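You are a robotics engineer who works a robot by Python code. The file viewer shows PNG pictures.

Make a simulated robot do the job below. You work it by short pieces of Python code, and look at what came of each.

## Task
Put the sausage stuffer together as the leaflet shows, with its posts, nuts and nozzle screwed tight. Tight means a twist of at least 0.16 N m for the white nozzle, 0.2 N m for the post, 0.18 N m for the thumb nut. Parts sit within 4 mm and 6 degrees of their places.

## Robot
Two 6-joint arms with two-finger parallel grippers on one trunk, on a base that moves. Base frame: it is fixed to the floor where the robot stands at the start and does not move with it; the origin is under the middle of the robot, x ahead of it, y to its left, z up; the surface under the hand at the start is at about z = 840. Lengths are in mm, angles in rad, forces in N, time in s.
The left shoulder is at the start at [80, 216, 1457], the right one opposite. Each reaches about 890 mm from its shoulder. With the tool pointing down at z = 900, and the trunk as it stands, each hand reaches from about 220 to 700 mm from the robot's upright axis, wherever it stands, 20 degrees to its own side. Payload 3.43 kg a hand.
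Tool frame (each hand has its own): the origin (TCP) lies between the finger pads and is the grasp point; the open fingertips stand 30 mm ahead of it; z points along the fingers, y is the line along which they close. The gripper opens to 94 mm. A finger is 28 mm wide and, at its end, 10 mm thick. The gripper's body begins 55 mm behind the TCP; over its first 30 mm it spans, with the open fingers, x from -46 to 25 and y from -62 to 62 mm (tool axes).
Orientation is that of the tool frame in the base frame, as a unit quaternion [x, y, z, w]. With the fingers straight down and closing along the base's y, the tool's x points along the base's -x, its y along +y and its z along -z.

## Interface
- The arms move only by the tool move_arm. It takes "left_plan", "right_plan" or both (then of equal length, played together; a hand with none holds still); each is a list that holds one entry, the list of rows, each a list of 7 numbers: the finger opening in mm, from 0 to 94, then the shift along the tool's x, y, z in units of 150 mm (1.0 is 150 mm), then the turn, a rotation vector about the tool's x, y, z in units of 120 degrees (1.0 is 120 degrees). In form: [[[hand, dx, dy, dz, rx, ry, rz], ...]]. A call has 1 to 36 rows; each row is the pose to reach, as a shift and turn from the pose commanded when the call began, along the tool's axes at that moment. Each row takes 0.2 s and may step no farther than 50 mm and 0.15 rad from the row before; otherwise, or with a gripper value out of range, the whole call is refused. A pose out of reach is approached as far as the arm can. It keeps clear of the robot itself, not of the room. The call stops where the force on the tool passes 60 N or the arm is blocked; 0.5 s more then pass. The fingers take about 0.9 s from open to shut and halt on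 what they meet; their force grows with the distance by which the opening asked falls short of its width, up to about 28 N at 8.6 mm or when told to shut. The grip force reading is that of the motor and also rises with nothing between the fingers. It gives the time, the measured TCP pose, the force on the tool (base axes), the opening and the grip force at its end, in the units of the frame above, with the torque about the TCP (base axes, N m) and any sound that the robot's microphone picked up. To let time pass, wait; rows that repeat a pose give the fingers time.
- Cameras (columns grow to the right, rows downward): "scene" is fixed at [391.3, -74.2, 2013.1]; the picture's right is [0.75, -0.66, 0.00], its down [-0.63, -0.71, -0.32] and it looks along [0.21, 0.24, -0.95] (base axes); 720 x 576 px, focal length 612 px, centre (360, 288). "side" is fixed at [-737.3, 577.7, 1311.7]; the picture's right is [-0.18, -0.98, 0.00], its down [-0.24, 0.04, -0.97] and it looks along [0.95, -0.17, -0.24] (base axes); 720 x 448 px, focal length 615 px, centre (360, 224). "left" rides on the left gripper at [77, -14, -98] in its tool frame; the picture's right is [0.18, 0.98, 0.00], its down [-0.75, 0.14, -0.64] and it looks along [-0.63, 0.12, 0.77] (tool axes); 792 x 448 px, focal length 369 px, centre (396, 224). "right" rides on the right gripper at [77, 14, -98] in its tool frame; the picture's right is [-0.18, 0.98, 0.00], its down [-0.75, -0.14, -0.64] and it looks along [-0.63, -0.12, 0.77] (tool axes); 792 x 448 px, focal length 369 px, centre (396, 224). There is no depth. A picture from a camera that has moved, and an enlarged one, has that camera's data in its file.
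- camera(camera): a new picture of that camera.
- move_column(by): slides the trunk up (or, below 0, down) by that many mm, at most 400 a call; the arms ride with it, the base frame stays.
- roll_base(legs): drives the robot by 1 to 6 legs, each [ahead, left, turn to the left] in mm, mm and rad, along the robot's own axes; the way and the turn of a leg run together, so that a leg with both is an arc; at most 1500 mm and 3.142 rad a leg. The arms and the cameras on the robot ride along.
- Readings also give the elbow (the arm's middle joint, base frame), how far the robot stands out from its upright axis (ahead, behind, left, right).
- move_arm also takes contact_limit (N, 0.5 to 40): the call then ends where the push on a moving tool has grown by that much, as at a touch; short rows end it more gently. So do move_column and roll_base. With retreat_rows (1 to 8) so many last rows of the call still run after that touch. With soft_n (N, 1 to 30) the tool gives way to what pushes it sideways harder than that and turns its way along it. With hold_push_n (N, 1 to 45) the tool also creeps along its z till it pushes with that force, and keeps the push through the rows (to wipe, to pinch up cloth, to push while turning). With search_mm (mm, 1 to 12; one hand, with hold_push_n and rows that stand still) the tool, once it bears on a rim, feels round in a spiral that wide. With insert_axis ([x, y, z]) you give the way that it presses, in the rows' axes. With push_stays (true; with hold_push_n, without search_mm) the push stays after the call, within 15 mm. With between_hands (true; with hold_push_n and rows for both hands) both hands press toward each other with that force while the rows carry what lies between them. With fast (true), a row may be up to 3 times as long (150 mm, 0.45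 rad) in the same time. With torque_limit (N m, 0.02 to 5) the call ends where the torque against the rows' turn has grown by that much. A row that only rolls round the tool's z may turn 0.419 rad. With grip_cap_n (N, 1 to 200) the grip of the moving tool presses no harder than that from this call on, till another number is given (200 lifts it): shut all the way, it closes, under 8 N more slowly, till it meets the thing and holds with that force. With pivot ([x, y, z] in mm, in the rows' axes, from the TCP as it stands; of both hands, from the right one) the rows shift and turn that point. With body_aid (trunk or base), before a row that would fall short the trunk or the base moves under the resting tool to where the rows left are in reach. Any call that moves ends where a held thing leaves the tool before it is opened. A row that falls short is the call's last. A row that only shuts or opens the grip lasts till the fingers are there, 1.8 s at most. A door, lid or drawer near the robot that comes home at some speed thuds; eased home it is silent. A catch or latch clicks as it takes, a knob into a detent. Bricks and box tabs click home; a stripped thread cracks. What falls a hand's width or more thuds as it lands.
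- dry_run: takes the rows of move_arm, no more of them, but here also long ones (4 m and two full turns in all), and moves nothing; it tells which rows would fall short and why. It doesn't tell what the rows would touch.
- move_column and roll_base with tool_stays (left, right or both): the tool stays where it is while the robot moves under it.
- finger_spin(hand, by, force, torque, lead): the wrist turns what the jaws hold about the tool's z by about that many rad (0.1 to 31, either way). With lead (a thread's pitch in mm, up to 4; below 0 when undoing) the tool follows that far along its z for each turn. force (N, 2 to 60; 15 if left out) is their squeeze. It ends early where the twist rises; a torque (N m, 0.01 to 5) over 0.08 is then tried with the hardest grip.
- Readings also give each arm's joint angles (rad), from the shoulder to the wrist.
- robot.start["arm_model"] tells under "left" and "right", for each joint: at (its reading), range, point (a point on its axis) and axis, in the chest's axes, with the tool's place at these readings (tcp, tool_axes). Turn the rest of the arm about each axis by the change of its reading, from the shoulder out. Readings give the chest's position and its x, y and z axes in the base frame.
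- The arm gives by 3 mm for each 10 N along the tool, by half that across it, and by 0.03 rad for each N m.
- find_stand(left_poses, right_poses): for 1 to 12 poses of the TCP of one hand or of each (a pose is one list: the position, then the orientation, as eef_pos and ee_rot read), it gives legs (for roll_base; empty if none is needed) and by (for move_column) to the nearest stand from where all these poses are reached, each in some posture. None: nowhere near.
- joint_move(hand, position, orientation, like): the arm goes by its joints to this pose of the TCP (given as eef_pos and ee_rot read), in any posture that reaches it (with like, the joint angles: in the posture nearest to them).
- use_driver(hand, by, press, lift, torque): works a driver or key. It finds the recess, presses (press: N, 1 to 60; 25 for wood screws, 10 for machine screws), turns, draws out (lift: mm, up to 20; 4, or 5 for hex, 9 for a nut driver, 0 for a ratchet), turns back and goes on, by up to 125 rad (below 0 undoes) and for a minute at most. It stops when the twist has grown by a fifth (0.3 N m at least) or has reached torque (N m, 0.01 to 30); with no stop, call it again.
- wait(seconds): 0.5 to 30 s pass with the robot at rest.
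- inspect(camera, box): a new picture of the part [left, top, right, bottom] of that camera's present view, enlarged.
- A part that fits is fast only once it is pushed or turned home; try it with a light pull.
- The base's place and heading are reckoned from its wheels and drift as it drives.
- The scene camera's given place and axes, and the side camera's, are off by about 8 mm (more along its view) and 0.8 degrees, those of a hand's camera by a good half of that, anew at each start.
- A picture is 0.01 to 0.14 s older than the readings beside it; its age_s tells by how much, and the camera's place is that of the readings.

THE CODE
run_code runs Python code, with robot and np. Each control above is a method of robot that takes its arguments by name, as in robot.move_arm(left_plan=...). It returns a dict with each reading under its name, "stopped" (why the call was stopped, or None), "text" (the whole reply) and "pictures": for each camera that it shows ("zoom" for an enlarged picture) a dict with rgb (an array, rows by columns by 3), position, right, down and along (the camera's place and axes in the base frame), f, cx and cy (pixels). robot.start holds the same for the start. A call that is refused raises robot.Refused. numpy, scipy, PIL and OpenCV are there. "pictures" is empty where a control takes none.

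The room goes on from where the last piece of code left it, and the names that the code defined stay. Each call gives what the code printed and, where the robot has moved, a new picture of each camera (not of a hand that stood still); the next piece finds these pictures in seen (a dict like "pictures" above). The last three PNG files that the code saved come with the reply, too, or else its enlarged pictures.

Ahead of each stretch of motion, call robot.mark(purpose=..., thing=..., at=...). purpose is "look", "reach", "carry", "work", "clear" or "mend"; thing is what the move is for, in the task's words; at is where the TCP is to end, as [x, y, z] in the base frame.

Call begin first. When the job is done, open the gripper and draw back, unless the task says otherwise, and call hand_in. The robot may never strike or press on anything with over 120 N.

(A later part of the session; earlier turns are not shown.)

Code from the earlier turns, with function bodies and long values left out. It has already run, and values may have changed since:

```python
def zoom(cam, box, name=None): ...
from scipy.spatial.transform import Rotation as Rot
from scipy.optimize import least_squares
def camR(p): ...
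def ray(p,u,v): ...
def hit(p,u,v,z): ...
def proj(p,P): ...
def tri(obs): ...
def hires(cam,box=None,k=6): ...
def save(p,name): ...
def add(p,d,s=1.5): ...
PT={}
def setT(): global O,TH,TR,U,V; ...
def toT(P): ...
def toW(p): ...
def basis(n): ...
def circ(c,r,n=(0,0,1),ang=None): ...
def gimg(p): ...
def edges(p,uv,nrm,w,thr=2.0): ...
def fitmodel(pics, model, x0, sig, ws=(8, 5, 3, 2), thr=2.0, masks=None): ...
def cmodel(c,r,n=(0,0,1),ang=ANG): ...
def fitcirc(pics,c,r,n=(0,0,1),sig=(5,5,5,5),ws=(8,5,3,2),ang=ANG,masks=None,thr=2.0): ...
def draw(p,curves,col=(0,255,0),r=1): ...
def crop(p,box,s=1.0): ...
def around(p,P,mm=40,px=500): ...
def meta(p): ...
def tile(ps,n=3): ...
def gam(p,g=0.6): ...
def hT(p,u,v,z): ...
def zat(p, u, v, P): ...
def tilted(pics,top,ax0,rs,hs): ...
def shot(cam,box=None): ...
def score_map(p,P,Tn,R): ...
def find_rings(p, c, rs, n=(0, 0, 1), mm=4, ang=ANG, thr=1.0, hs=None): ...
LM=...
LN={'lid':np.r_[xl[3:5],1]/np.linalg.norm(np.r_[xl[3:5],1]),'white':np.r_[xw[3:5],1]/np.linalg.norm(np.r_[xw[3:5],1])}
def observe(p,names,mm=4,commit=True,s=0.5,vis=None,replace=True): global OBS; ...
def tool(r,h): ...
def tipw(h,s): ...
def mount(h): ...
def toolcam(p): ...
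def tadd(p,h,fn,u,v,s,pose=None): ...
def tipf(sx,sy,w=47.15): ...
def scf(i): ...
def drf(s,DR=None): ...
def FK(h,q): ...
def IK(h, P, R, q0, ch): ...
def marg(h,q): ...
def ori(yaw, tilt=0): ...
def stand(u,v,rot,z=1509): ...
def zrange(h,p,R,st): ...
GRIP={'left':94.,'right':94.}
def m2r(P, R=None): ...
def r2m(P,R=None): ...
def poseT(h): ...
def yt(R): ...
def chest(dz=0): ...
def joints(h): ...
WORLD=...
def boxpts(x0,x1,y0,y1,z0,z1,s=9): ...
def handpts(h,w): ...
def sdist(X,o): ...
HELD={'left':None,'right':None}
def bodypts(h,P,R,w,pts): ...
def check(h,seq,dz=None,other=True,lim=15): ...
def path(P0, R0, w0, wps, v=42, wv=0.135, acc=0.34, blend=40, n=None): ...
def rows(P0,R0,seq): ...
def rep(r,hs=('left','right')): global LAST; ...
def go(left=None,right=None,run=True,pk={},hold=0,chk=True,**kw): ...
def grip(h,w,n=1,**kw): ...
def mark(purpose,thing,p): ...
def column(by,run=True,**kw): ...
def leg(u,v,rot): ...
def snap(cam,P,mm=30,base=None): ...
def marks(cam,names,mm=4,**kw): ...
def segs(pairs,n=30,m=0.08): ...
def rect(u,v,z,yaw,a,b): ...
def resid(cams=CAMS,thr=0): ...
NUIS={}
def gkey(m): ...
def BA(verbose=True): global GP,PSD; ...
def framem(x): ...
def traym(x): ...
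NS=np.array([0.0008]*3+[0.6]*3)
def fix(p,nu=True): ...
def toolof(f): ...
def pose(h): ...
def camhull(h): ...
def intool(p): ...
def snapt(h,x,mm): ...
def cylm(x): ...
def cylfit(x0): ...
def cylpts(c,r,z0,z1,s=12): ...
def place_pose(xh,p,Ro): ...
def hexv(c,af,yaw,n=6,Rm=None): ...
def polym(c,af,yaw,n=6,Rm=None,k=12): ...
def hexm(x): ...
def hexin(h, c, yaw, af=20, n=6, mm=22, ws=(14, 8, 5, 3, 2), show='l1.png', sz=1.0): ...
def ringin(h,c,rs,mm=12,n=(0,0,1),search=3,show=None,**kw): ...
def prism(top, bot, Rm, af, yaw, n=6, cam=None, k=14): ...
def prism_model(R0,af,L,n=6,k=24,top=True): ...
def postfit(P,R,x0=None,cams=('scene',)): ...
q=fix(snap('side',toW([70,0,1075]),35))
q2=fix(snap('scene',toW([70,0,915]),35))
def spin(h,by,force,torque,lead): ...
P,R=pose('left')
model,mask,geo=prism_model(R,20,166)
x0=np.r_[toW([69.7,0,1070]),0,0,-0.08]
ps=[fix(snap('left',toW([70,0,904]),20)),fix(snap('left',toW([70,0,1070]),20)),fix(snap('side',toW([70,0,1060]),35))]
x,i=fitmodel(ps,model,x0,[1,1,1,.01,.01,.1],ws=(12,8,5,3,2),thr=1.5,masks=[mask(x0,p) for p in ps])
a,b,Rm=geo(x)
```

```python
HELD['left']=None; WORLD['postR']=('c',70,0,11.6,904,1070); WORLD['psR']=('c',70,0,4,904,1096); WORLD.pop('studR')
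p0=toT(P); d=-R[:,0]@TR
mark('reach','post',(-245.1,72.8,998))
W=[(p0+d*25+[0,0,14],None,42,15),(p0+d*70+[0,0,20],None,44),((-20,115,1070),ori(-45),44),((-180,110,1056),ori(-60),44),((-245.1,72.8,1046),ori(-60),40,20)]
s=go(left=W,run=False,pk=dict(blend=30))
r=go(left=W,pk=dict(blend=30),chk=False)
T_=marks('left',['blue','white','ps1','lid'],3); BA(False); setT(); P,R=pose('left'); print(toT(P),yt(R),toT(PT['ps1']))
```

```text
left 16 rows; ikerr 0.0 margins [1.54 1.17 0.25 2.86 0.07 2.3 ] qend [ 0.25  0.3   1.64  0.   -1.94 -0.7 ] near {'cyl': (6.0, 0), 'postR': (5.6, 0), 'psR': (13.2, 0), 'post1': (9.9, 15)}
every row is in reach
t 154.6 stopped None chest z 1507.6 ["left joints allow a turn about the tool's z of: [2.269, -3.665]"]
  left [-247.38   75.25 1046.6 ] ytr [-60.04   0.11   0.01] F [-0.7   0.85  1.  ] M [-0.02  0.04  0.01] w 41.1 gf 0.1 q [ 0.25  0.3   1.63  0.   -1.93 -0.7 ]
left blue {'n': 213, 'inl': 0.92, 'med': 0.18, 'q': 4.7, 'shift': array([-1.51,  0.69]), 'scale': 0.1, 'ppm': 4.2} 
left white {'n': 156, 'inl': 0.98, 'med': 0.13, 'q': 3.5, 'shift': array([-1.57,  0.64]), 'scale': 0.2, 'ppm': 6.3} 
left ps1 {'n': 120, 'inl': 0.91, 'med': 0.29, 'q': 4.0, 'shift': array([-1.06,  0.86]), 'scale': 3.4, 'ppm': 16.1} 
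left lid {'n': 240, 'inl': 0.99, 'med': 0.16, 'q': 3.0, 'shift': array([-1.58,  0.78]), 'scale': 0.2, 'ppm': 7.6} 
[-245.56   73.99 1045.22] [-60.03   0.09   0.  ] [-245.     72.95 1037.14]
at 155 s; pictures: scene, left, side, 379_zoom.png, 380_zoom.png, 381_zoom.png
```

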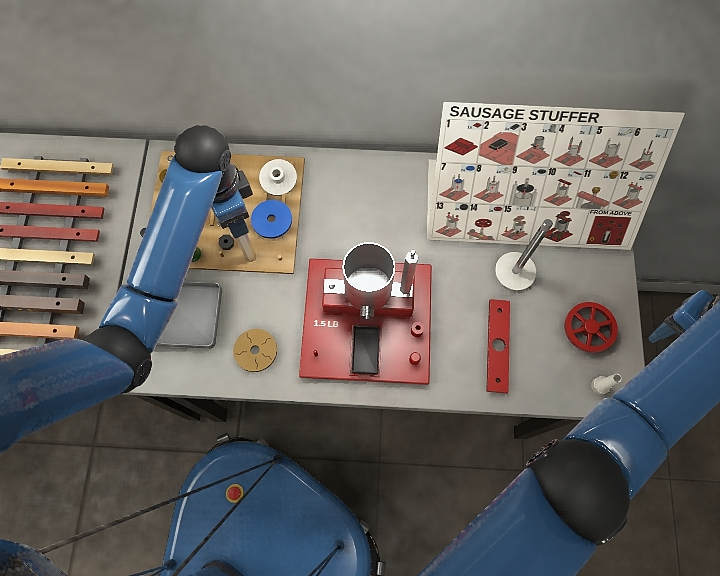

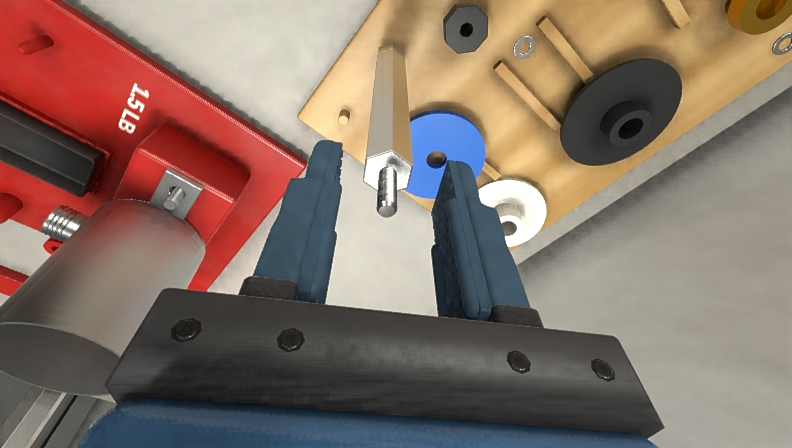

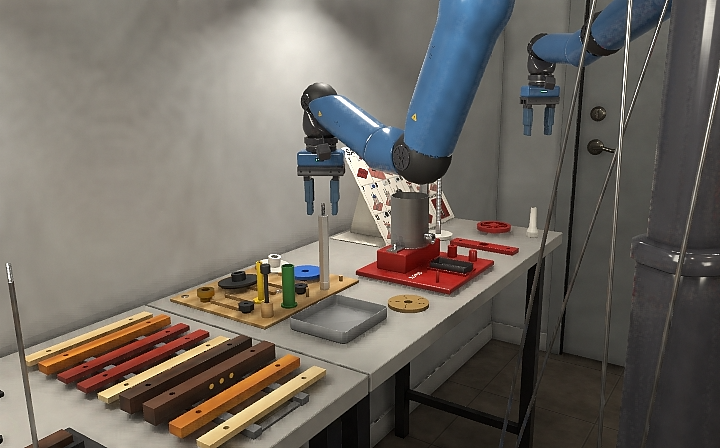

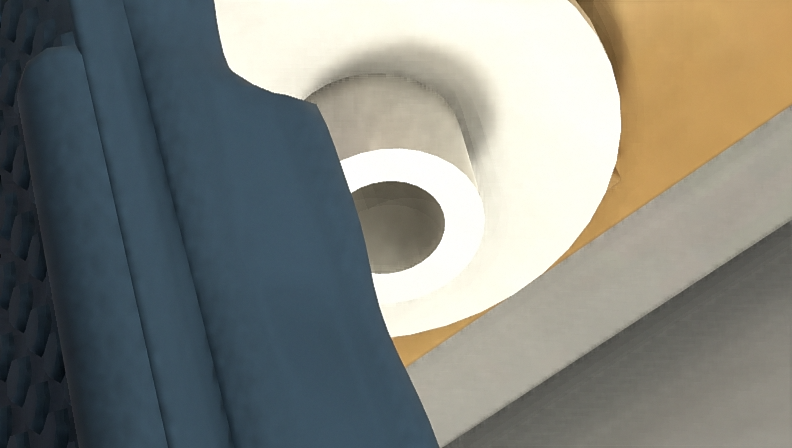

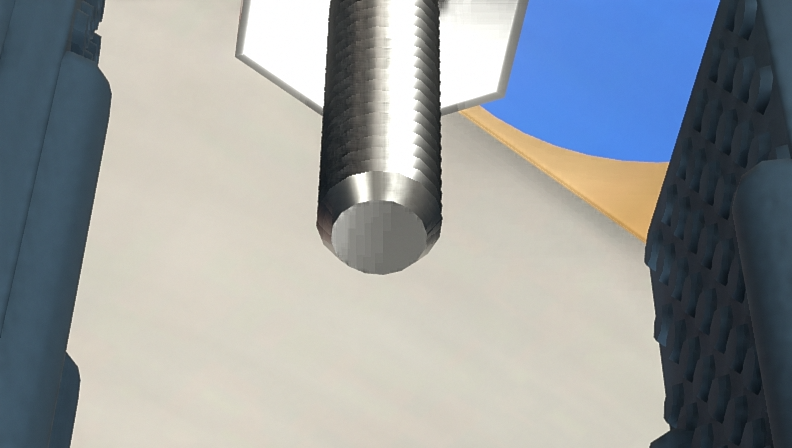

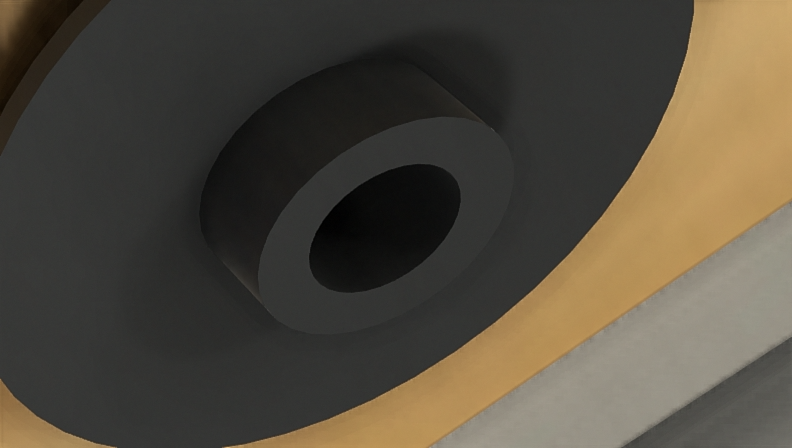

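```python
def loc(h,names,mm=3,quiet=True,show='l2.png'):
    b=shot(h); key=gkey(b); NUIS.pop(key,None); L=[]; T=[]
    for n in names:
        uv0=proj(fix(b),PT[n])
        if not(0<uv0[0]<792 and 0<uv0[1]<448): continue
        p=snap(h,PT[n],max(LM[n])+mm+8,b); f=fix(p); uv,i,Pp=find_rings(f,PT[n],LM[n],LN.get(n,(0,0,1)),mm); ok=i['inl']>0.6 and i['n']>60
        T.append(draw(around(f,PT[n],max(LM[n])+6,130),[Pp[::5]],(0,255,0) if ok else (255,0,255),0.7))
        if ok: L.append((meta(p),n,uv,i['ppm']))
    def res(x):
        NUIS[key]=x; return np.concatenate([(proj(fix(m),PT[n])-uv)/k/0.12 for m,n,uv,k in L]+[x/NS/1.3])
    s=least_squares(res,np.zeros(6),x_scale=NS,loss='soft_l1',f_scale=2); NUIS[key]=s.x
    if show and T: save(tile(T,8),show)
    P,R=pose(h); print('loc',[l[1] for l in L],'err mm',np.round(s.fun[:-6]*0.12,1),'->',toT(P),yt(R)); return P,R
LM['ps1']=[2.95]
tg=toT(PT['ps1']); tg[2]=1010.9-14
r=go(left=[(tg,ori(-60),32,25)],chk=False)
x=ringin('left',(0,0,-14+0),[4.0],show='l1.png') if False else None
a=shot('left'); save(crop(a,[300,150,490,330],2),'l1.png')
```

```text
t 156.3 stopped None chest z 1507.6 ["left joints allow a turn about the tool's z of: [2.269, -3.665]"]
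  left [-245.27   73.63 1000.2 ] ytr [-60.15   0.01  -0.11] F [-0.28  0.14 -0.4 ] M [ 0.01 -0.04 -0.03] w 36.2 gf 0.1 q [ 0.25  0.28  1.52  0.   -1.8  -0.7 ]
at 156 s; pictures: scene, left, side, l1.png
```

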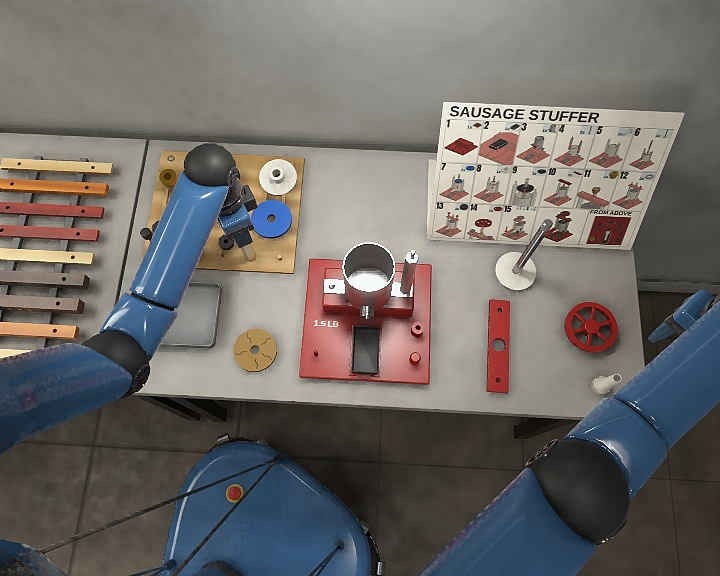

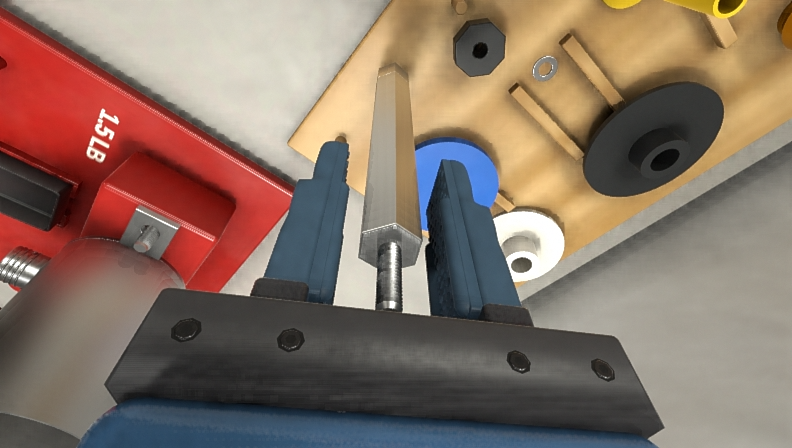

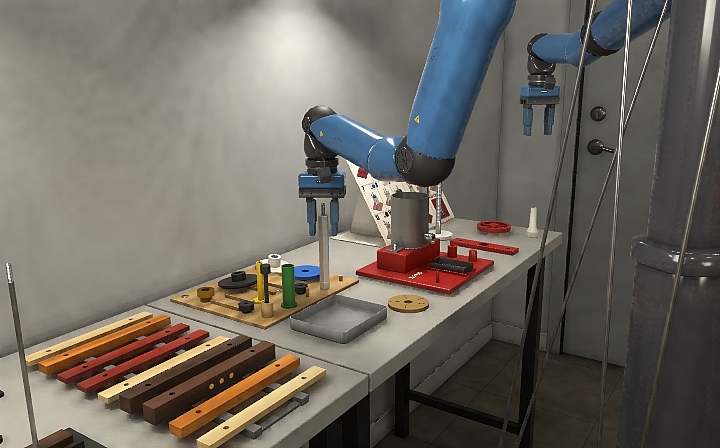

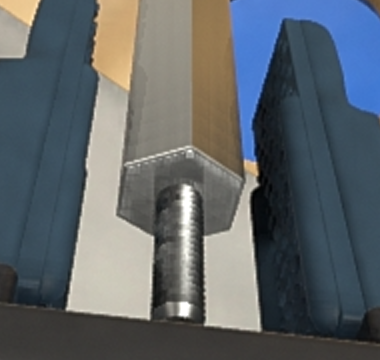

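```python
P,R=loc('left',['lid','white','nut2','studL','w2'])
print(r['text'][:700])
```

```text
loc ['lid', 'white', 'nut2', 'studL', 'w2'] err mm [ 0.   0.  -0.1 -0.   0.   0.   0.   0.1  0.  -0. ] -> [-245.63   72.61  999.02] [-60.06   0.05  -0.12]
t: 156.3
left_eef_pos: [526.1, 422.5, 1000.2]
left_ee_rot: [0.125, 0.992, -0.001, 0.0]
left_contact_force: [-0.1, 0.3, -0.4]
left_moment: [-0.02, -0.04, -0.03]
left_grip_width: 36.2
left_grip_force: 0.1
left_joint angles: [0.248, 0.278, 0.0, 1.522, 0.0, -1.801, -0.702]
left_elbow: [239.5, 283.4, 1170.3]
right_eef_pos: [867.8, -225.9, 1162.0]
right_ee_rot: [-0.004, 1.0, -0.002, -0.002]
right_contact_force: [-0.5, 0.2, -0.1]
right_moment: [0.01, 0.0, -0.03]
right_grip_width: 50.0
right_grip_force: 0.0
right_joint angles: [0.244, 1.131, 0.0, 0.497, -0.003, -1.628, -0.047]
right_elbow: [547.5, -211.5, 1386.9]
left joints allow a turn about the tool's z of: [2.269, -3.665]
trunk travel left (down
at 156 s; pictures: l2.png
```

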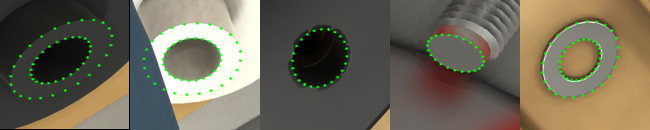

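```python
r=grip('left',8,1)
WORLD.pop('post1'); WORLD.pop('ps1'); HELD['left']=cylpts((0,0),11.6,-12,154); WORLD['peg1']=('c',-245.1,72.8,3.5,845,866); WORLD['peg2']=('c',-185.1,72.8,3.5,845,866)
P,R=poseT('left')
W=[(P+[0,0,42],None,None,18),((-150,85,1068),None,None),((-88,45,1081),None,None),((-70,0,1080),ori(-60),None,14)]
s=go(left=W,pk=dict(blend=22,v=36),run=False)
```

```text
t 157.3 stopped None chest z 1507.6 ["left joints allow a turn about the tool's z of: [2.269, -3.665]"]
  left [-244.37   72.28 1000.3 ] ytr [-60.15  -0.13   0.1 ] F [-0.34  1.06  0.4 ] M [0.12 0.02 0.  ] w 19.7 gf 27.7 q [ 0.25  0.28  1.53 -0.   -1.8  -0.7 ]
left 13 rows; ikerr 0.0 margins [1.62 1.43 0.95 2.86 0.02 2.3 ] qend [-0.16  0.4   1.59  0.   -1.99 -0.3 ] near {'table': (13.2, 0), 'board': (6.5, 0), 'peg1': (7.7, 0), 'studL': (6.3, 11), 'cyl': (13.1, 12)}
every row is in reach
at 157 s; pictures: scene, left, side
```

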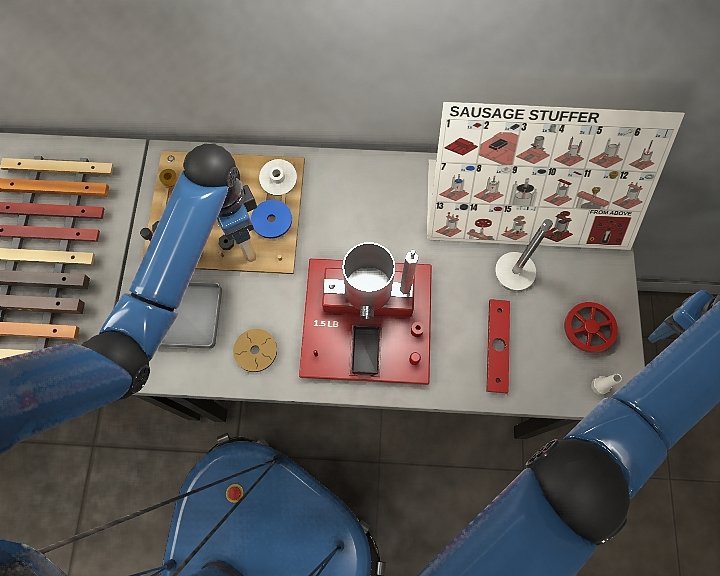

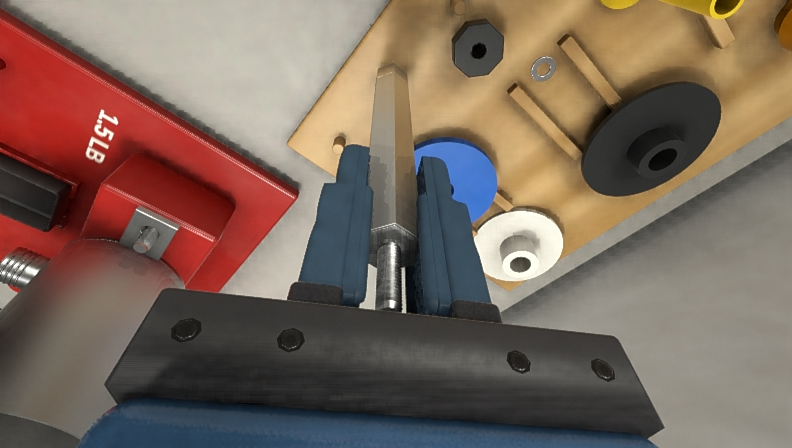

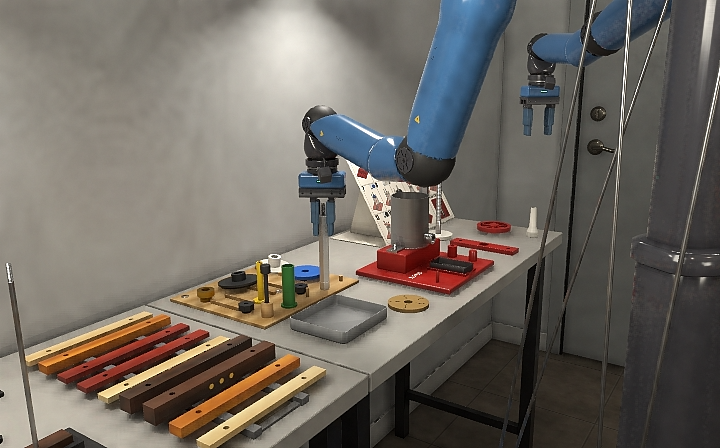

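```python
mark('carry','post',(-70,0,1064))
r=go(left=W,pk=dict(blend=22,v=36),chk=False)
P,R=loc('left',['cyl2','sock','blue','white','wheel','bar1','barc'])
def postfit(P,R,zt,cams=('scene','side')):
    top=P+R@[0,0,zt]; bot=P+R@[0,0,zt+166]; model,mask,geo=prism_model(R,20,166); x0=np.r_[top,0,0,0]
    ps=[fix(snap('left',bot,20)),fix(snap('left',top,20))]+[fix(snap(c,bot+[0,0,30],40)) for c in cams]
    x,i=fitmodel(ps,model,x0,[1,1,1,.02,.02,.03],ws=(10,7,5,3,2),thr=1.5,masks=[mask(x0,p) for p in ps])
    a,b,Rm=geo(x); print('top',toT(x[:3]),'in tool',R.T@(x[:3]-P),'bot',toT(b.mean(0)),'in tool',R.T@(b.mean(0)-P),'rot',np.degrees(x[3:]),i)
    save(tile([draw(around(p,top if k==1 else bot,18,360),[model(x)[0][mask(x,p)(0,0)][::2]]) for k,p in enumerate(ps)],4),'l1.png'); return x[:3],b.mean(0),Rm
tp,bt,Rm=postfit(P,R,-12)
```

```text
t 160.3 stopped None chest z 1507.6 ["left joints allow a turn about the tool's z of: [2.618, -3.142]"]
  left [ -69.71   -0.98 1077.4 ] ytr [-60.04  -0.1   -0.13] F [ 0.14 -0.14 -2.4 ] M [ 0.01 -0.02 -0.03] w 19.7 gf 28.1 q [-0.16  0.41  1.58  0.   -1.99 -0.29]
loc ['cyl2', 'sock', 'blue', 'white', 'wheel', 'bar1', 'barc'] err mm [-0.  -0.   0.1  0.   0.   0.  -0.  -0.   0.  -0.  -0.  -0.  -0.1  0.1] -> [ -69.07   -1.23 1077.65] [-60.07  -0.06  -0.11]
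top [ -68.94   -1.2  1089.27] in tool [ -0.11  -0.06 -11.62] bot [-67.95  -0.97 923.28] in tool [ -1.27  -0.04 154.38] rot [-0.01 -0.4  -0.13] {'n': 639, 'inl': 0.63, 'med': 0.68}
at 160 s; pictures: scene, left, side, l2.png, l1.png
```

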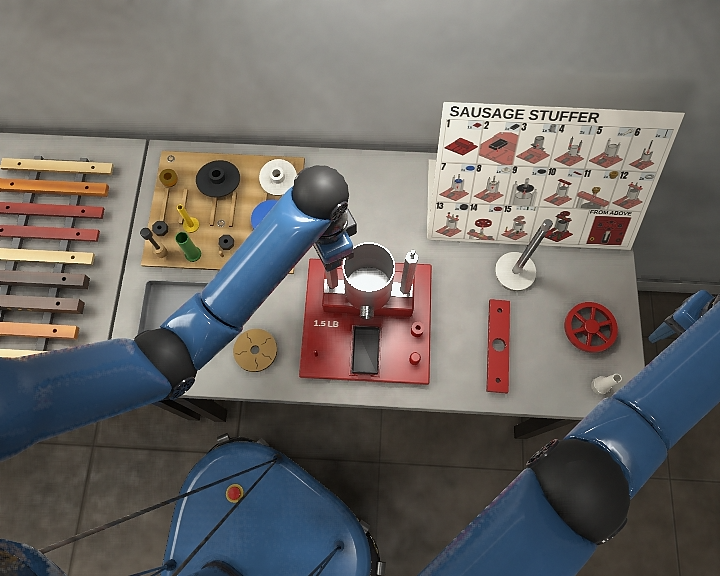

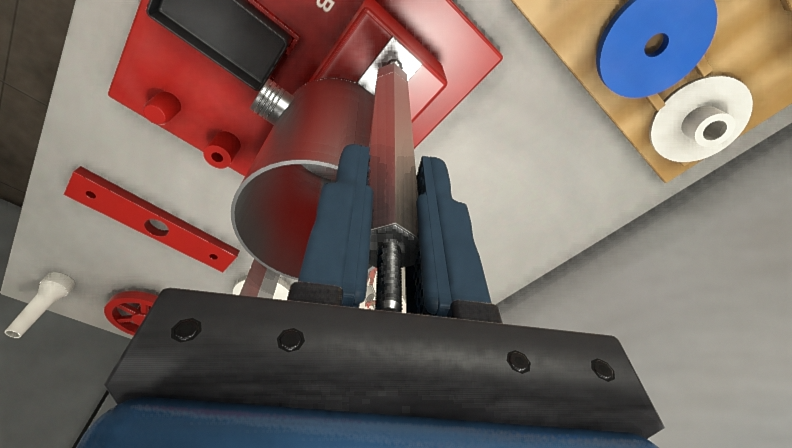

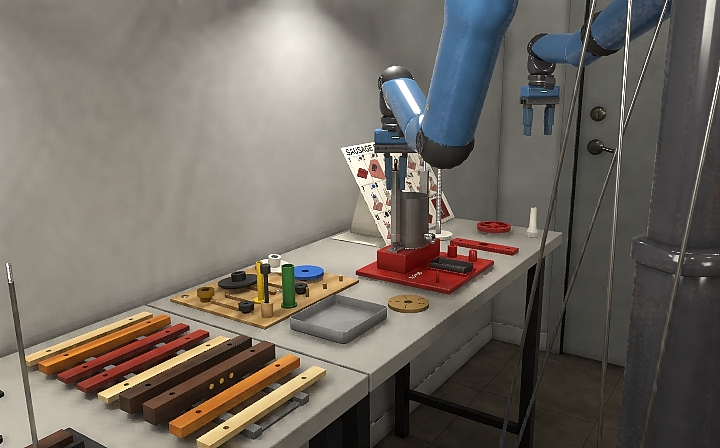

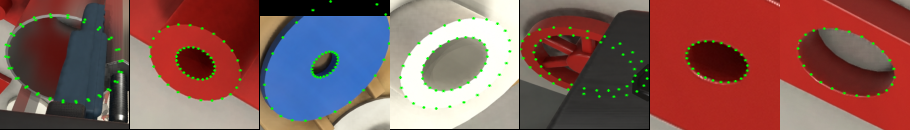

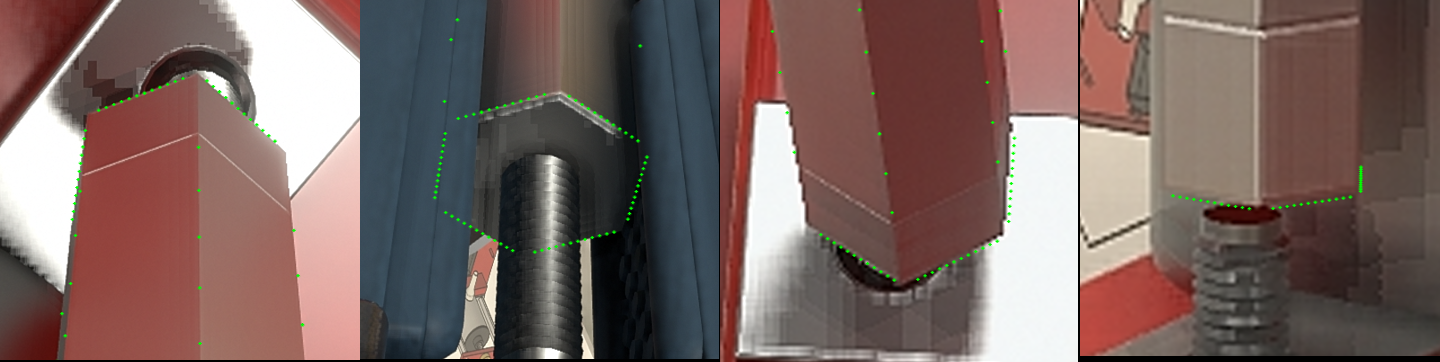

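```python
def align(P,R,pt,ax,tpt,tax=(0,0,-1)):
    # tool pose that brings the held point pt / axis ax (world) onto tpt (table frame) / tax (world)
    ax=np.asarray(ax,float)/np.linalg.norm(ax); tax=np.asarray(tax,float); v=np.cross(ax,tax); Q=Rot.from_rotvec(v/max(np.linalg.norm(v),1e-9)*np.arctan2(np.linalg.norm(v),ax@tax)).as_matrix()
    return toT(toW(tpt)+Q@(P-pt)),Q@R
p1,R1=align(P,R,bt,bt-tp,(-69.85,0,922.5)); print(p1,yt(R1))
r=go(left=[(p1,R1,None,2),(p1+[0,0,-15],None,None,3)],pk=dict(blend=0.4),contact_limit=5,chk=False)
P,R=loc('left',['cyl2','sock','blue','white','barc']); tp,bt,Rm=postfit(P,R,-12)
```

```text
[ -70.05   -0.04 1076.88] [-60.06  -0.4   -0.01]
t 162.3 stopped stopped in row 7 (left hand): the force on the tool changed by as much as was asked; the commanded pose now lies on the row's line, as far along as the tool got chest z 1507.6 ["left joints allow a turn about the tool's z of: [2.618, -3.316]", "stopped in row 7 (left hand): the force on the tool changed by as much as was asked; the commanded pose now lies on the row's line, as far along as the tool got"]
  left [ -70.27    0.02 1065.5 ] ytr [-60.04  -0.23  -0.03] F [ 0.7  -0.29 -1.9 ] M [ 0.01 -0.   -0.05] w 19.7 gf 28.0 q [-0.15  0.39  1.56  0.   -1.96 -0.3 ]
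loc ['cyl2', 'sock', 'blue', 'white', 'barc'] err mm [ 0.   0.   0.1  0.   0.  -0.  -0.  -0.  -0.   0. ] -> [ -70.98   -0.49 1064.94] [-60.07  -0.1   -0.1 ]
top [ -70.9    -0.56 1076.6 ] in tool [ -0.01  -0.12 -11.66] bot [-69.94   0.1  910.61] in tool [ -1.48   0.25 154.33] rot [-0.13 -0.51 -0.39] {'n': 639, 'inl': 0.66, 'med': 0.65}
at 162 s; pictures: scene, left, side, l2.png, l1.png
```

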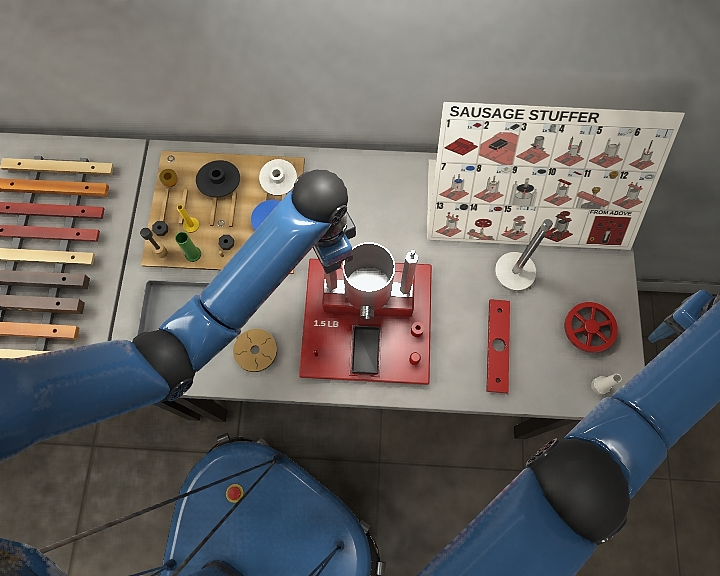

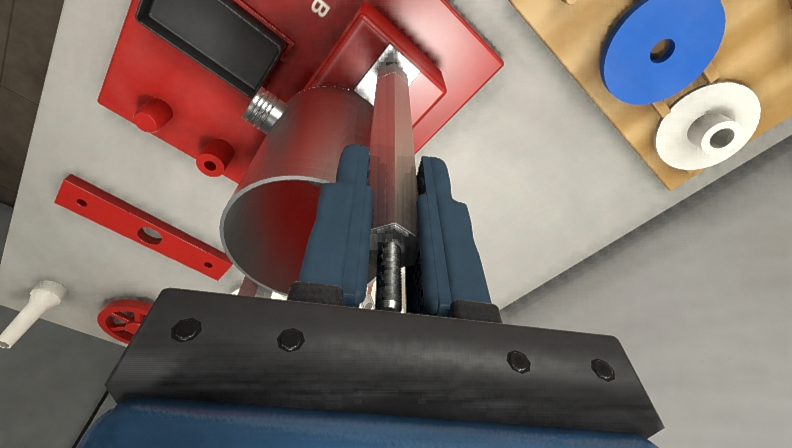

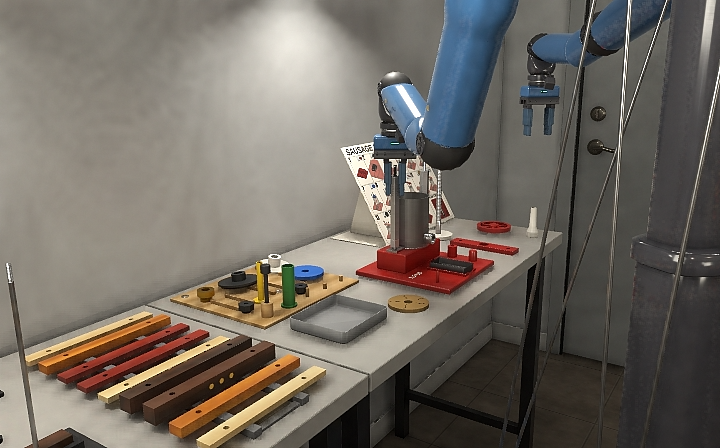

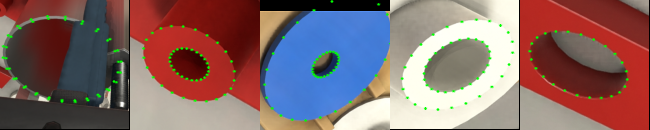

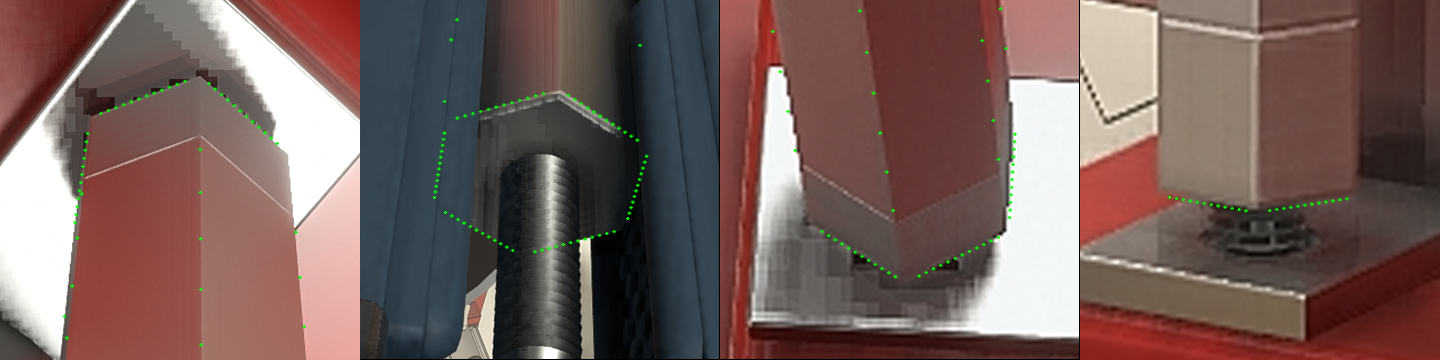

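```python
mark('work','post',(-70,0,1058))
r=spin('left',31,15,0.3,1.5)
q=fix(snap('side',toW([-70,0,915]),25)); q2=fix(snap('side',toW([0,0,1080]),50)); save(tile([around(q,toW([-70,0,915]),25,448),q2],2),'l1.png')
```

```text
t 228.9 stopped None chest z 1507.6 ['fingers rolled: 21.118', 'strokes: 8']
  left [ -70.36   -1.74 1060.1 ] ytr [169.24  -0.72  -0.01] F [-0.36 -0.63  0.3 ] M [0.02 0.05 0.05] w 31.6 gf 0.1 q [-0.16  0.38  1.56 -0.01 -1.93 -2.58]
at 229 s; pictures: scene, left, side, l1.png
```

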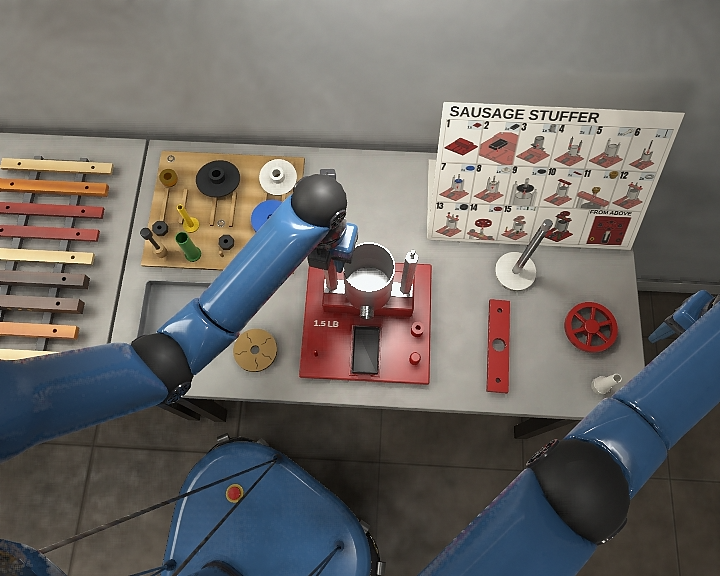

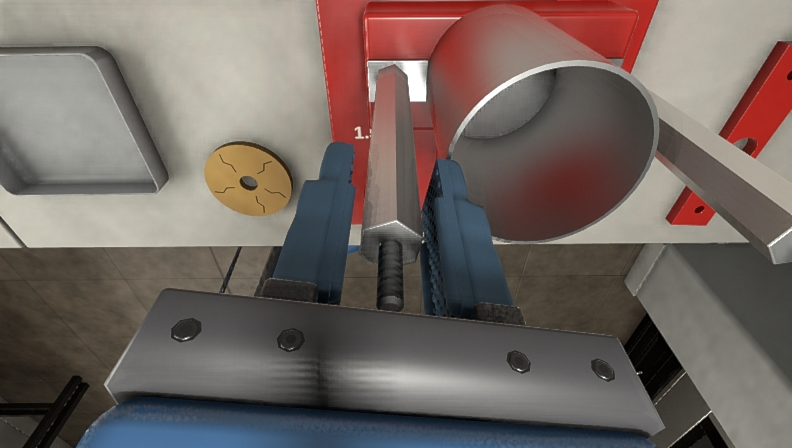

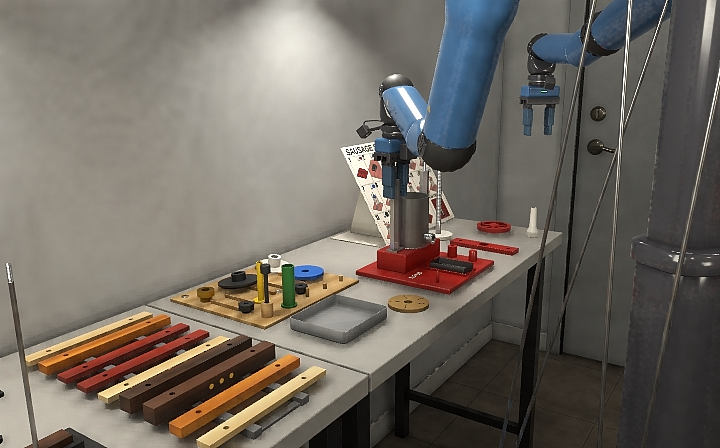

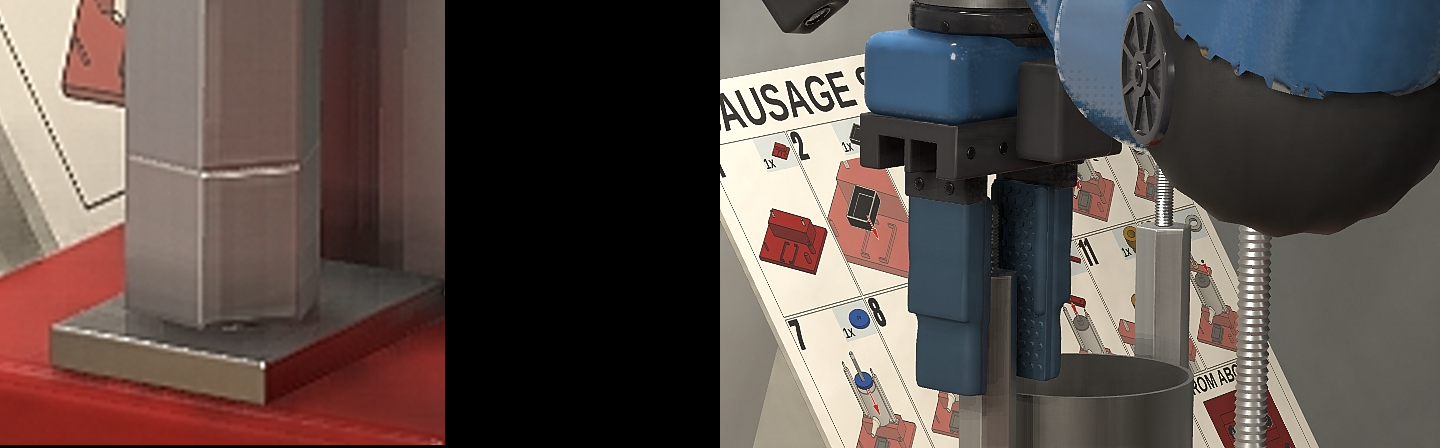

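```python
r=spin('left',12,15,0.3,1.5)
q=fix(snap('side',toW([-70,0,915]),25)); save(around(q,toW([-70,0,915]),25,360),'l1.png')
```

```text
t 267.2 stopped the twist at the wrist rose to the torque asked for chest z 1507.6 ['fingers rolled: 4.084', 'strokes: 5', 'stopped: the twist at the wrist rose to the torque asked for']
  left [ -70.13   -0.26 1058.7 ] ytr [38.95  0.89 -0.04] F [-0.07  0.07 -0.2 ] M [-0.02  0.02  0.01] w 31.7 gf 0.0 q [-0.16  0.39  1.55 -0.02 -1.93  1.43]
at 267 s; pictures: scene, left, side, l1.png
```

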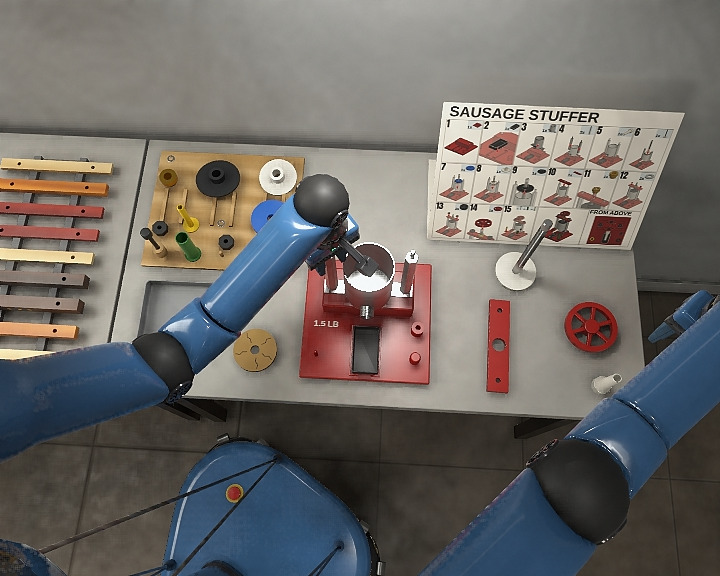

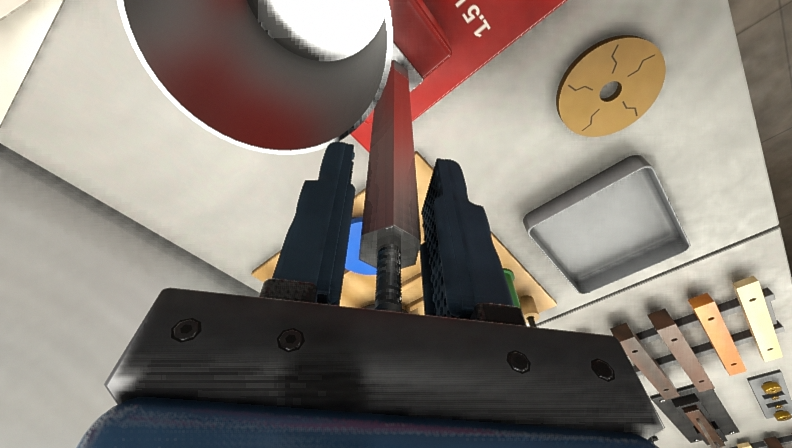

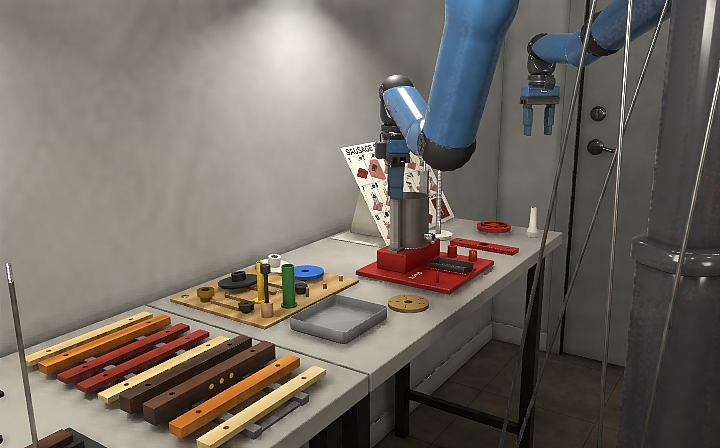

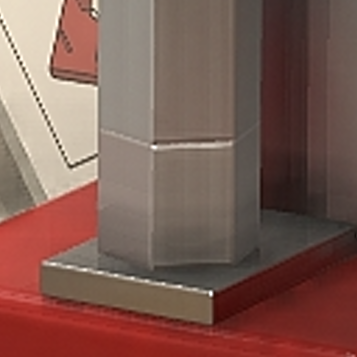

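```python
HELD['left']=None; WORLD['postL']=('c',-70,0,11.6,904,1070); WORLD['psL']=('c',-70,0,4,904,1096); WORLD.pop('studL')
P,R=pose('left'); p0=toT(P); d=-R[:,0]@TR
WL=[(p0+d*25+[0,0,10],None,42,15),(p0+d*75+[0,0,22],ori(30,5),50),((-209,165,1185),ori(-20,25),94)]
s=go(left=WL,run=False,pk=dict(blend=25))
Pe,Re,_=s['left'][-1]
q,e,pts=IK('left',Pe,Re,joints('left'),chest()); X,rr=bodypts('left',Pe,Re,94,pts); X=X-[0,0,243]
print(sorted((round((sdist(X,o)-rr).min()),n) for n,o in WORLD.items())[:4], toT(pts[2])-[0,0,243])
# nozzle pose study
for z in (1508,1470,1430):
    ch=chest(z-chest()[0][2])
    q,e,pts=IK('right',toW([0,-145,923]),ori(0,90),[-0.4,-0.2,1.0,0,0.6,0],ch); print(z,q,round(e,2),toT(pts[2]))
```

```text
left 13 rows; ikerr 0.0 margins [1.62 1.54 0.77 2.73 0.05 1.58] qend [ 0.24  0.46  1.79 -0.   -1.82  0.  ] near {'cyl': (11.4, 0), 'postL': (5.3, 0), 'psL': (12.9, 0)}
every row is in reach
[(36, 'gtray'), (47, 'blue'), (53, 'table'), (58, 'whiteh')] [-331.52 -169.76  956.3 ]
1508 [-0.43 -0.06  0.98 -0.27  0.67  0.22] 0.0 [ -38.26 -577.73 1144.19]
1470 [-0.43 -0.14  1.22 -0.34  0.52  0.3 ] 0.02 [ -43.44 -608.47 1106.17]
1430 [-0.43 -0.21  1.42 -0.45  0.39  0.42] 0.0 [ -47.25 -631.11 1067.87]
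at 267 s; pictures: scene, side
```

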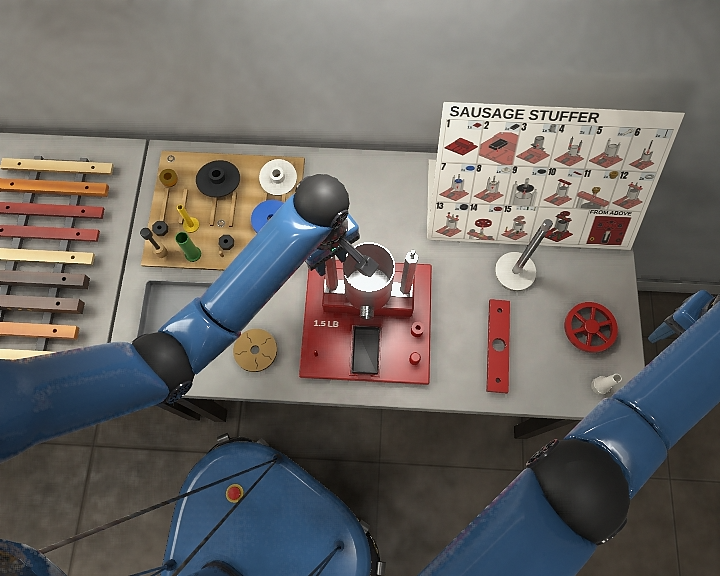

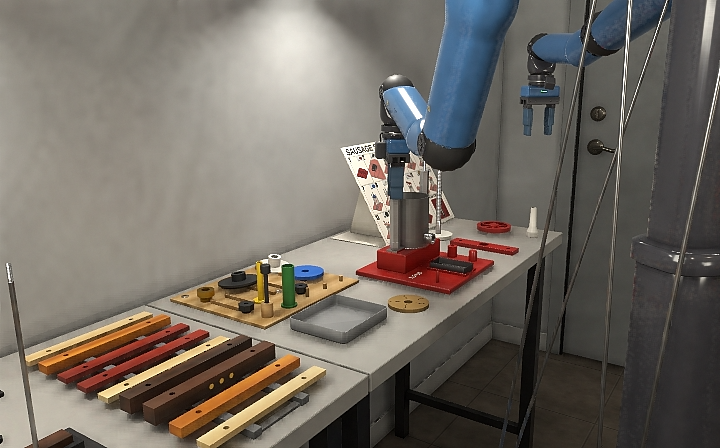

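```python
mark('clear','post',(-209,165,1185))
r=go(left=WL,pk=dict(blend=25),chk=False)
for n,u in(('pL',-70),('pR',70)): LM[n]=[2.95]; PT[n]=toW([u,0,1096])
LM['cyl3']=[43.3,45.4]; PT['cyl3']=PT['cyl2'].copy()
T_=marks('scene',['pL','pR','cyl3'],3)+marks('side',['cyl3'],3)
q=fix(snap('side',toW([-70,0,1085]),25)); q2=fix(snap('side',toW([70,0,1085]),25))
save(tile(T_,6),'l2.png'); save(tile([draw(around(q,toW([-70,0,1085]),20,400),[circ(PT['pL'],2.95)[::8],toW([-70,0,1070])]),draw(around(q2,toW([70,0,1085]),20,400),[circ(PT['pR'],2.95)[::8],toW([70,0,1070])])],2),'l1.png')
mark('reach','white nozzle',(453.2,-153.4,925))
r=column(-195)
```

```text
t 270.1 stopped None chest z 1507.6 ["left joints allow a turn about the tool's z of: [2.967, -2.967]"]
  left [-210.98  165.87 1183.7 ] ytr [-20.14  25.08  -0.14] F [ 0.28 -0.43 -0.6 ] M [ 0.02 -0.01  0.01] w 92.8 gf 0.1 q [ 0.25  0.46  1.79  0.01 -1.81  0.  ]
scene pL {'n': 120, 'inl': 1.0, 'med': 0.1, 'q': 7.3, 'shift': array([0.  , 0.03]), 'scale': 1.5, 'ppm': 3.7} 
scene pR {'n': 120, 'inl': 1.0, 'med': 0.13, 'q': 6.5, 'shift': array([-0.1 ,  0.14]), 'scale': 1.9, 'ppm': 3.7} 
scene cyl3 {'n': 209, 'inl': 1.0, 'med': 0.14, 'q': 6.4, 'shift': array([-0.01, -0.01]), 'scale': 0.2, 'ppm': 3.5} 
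side cyl3 {'n': 198, 'inl': 0.76, 'med': 0.48, 'q': 2.6, 'shift': array([ 1.28, -0.13]), 'scale': -2.7, 'ppm': 2.5} 
left 6 rows; ikerr 0.0 margins [1.62 1.61 0.77 2.86 0.2  3.  ] qend [ 0.25  0.46  1.79  0.01 -1.81 -0.  ] near {}
right 6 rows; ikerr 0.0 margins [1.62 1.05 0.28 2.86 0.37 2.95] qend [ 0.25  1.11  0.53 -0.   -1.64 -0.05] near {'noz': (13.0, 5)}
t 273.0 stopped None chest z 1312.7 []
  left [-210.62  166.36  990.3 ] ytr [-20.05  25.05  -0.28] F [-0.15 -0.42  0.6 ] M [-0.04  0.03  0.  ] w 92.8 gf 0.0 q [ 0.25  0.46  1.79  0.   -1.82  0.  ]
  right [ 452.51 -151.97  968.3 ] ytr [-45.33  -0.12  -0.23] F [ 0.56 -0.29  0.5 ] M [ 0.01 -0.02 -0.02] w 50.0 gf 0.1 q [ 0.24  1.13  0.5  -0.   -1.63 -0.05]
at 273 s; pictures: scene, right, left, side, l2.png, l1.png
```

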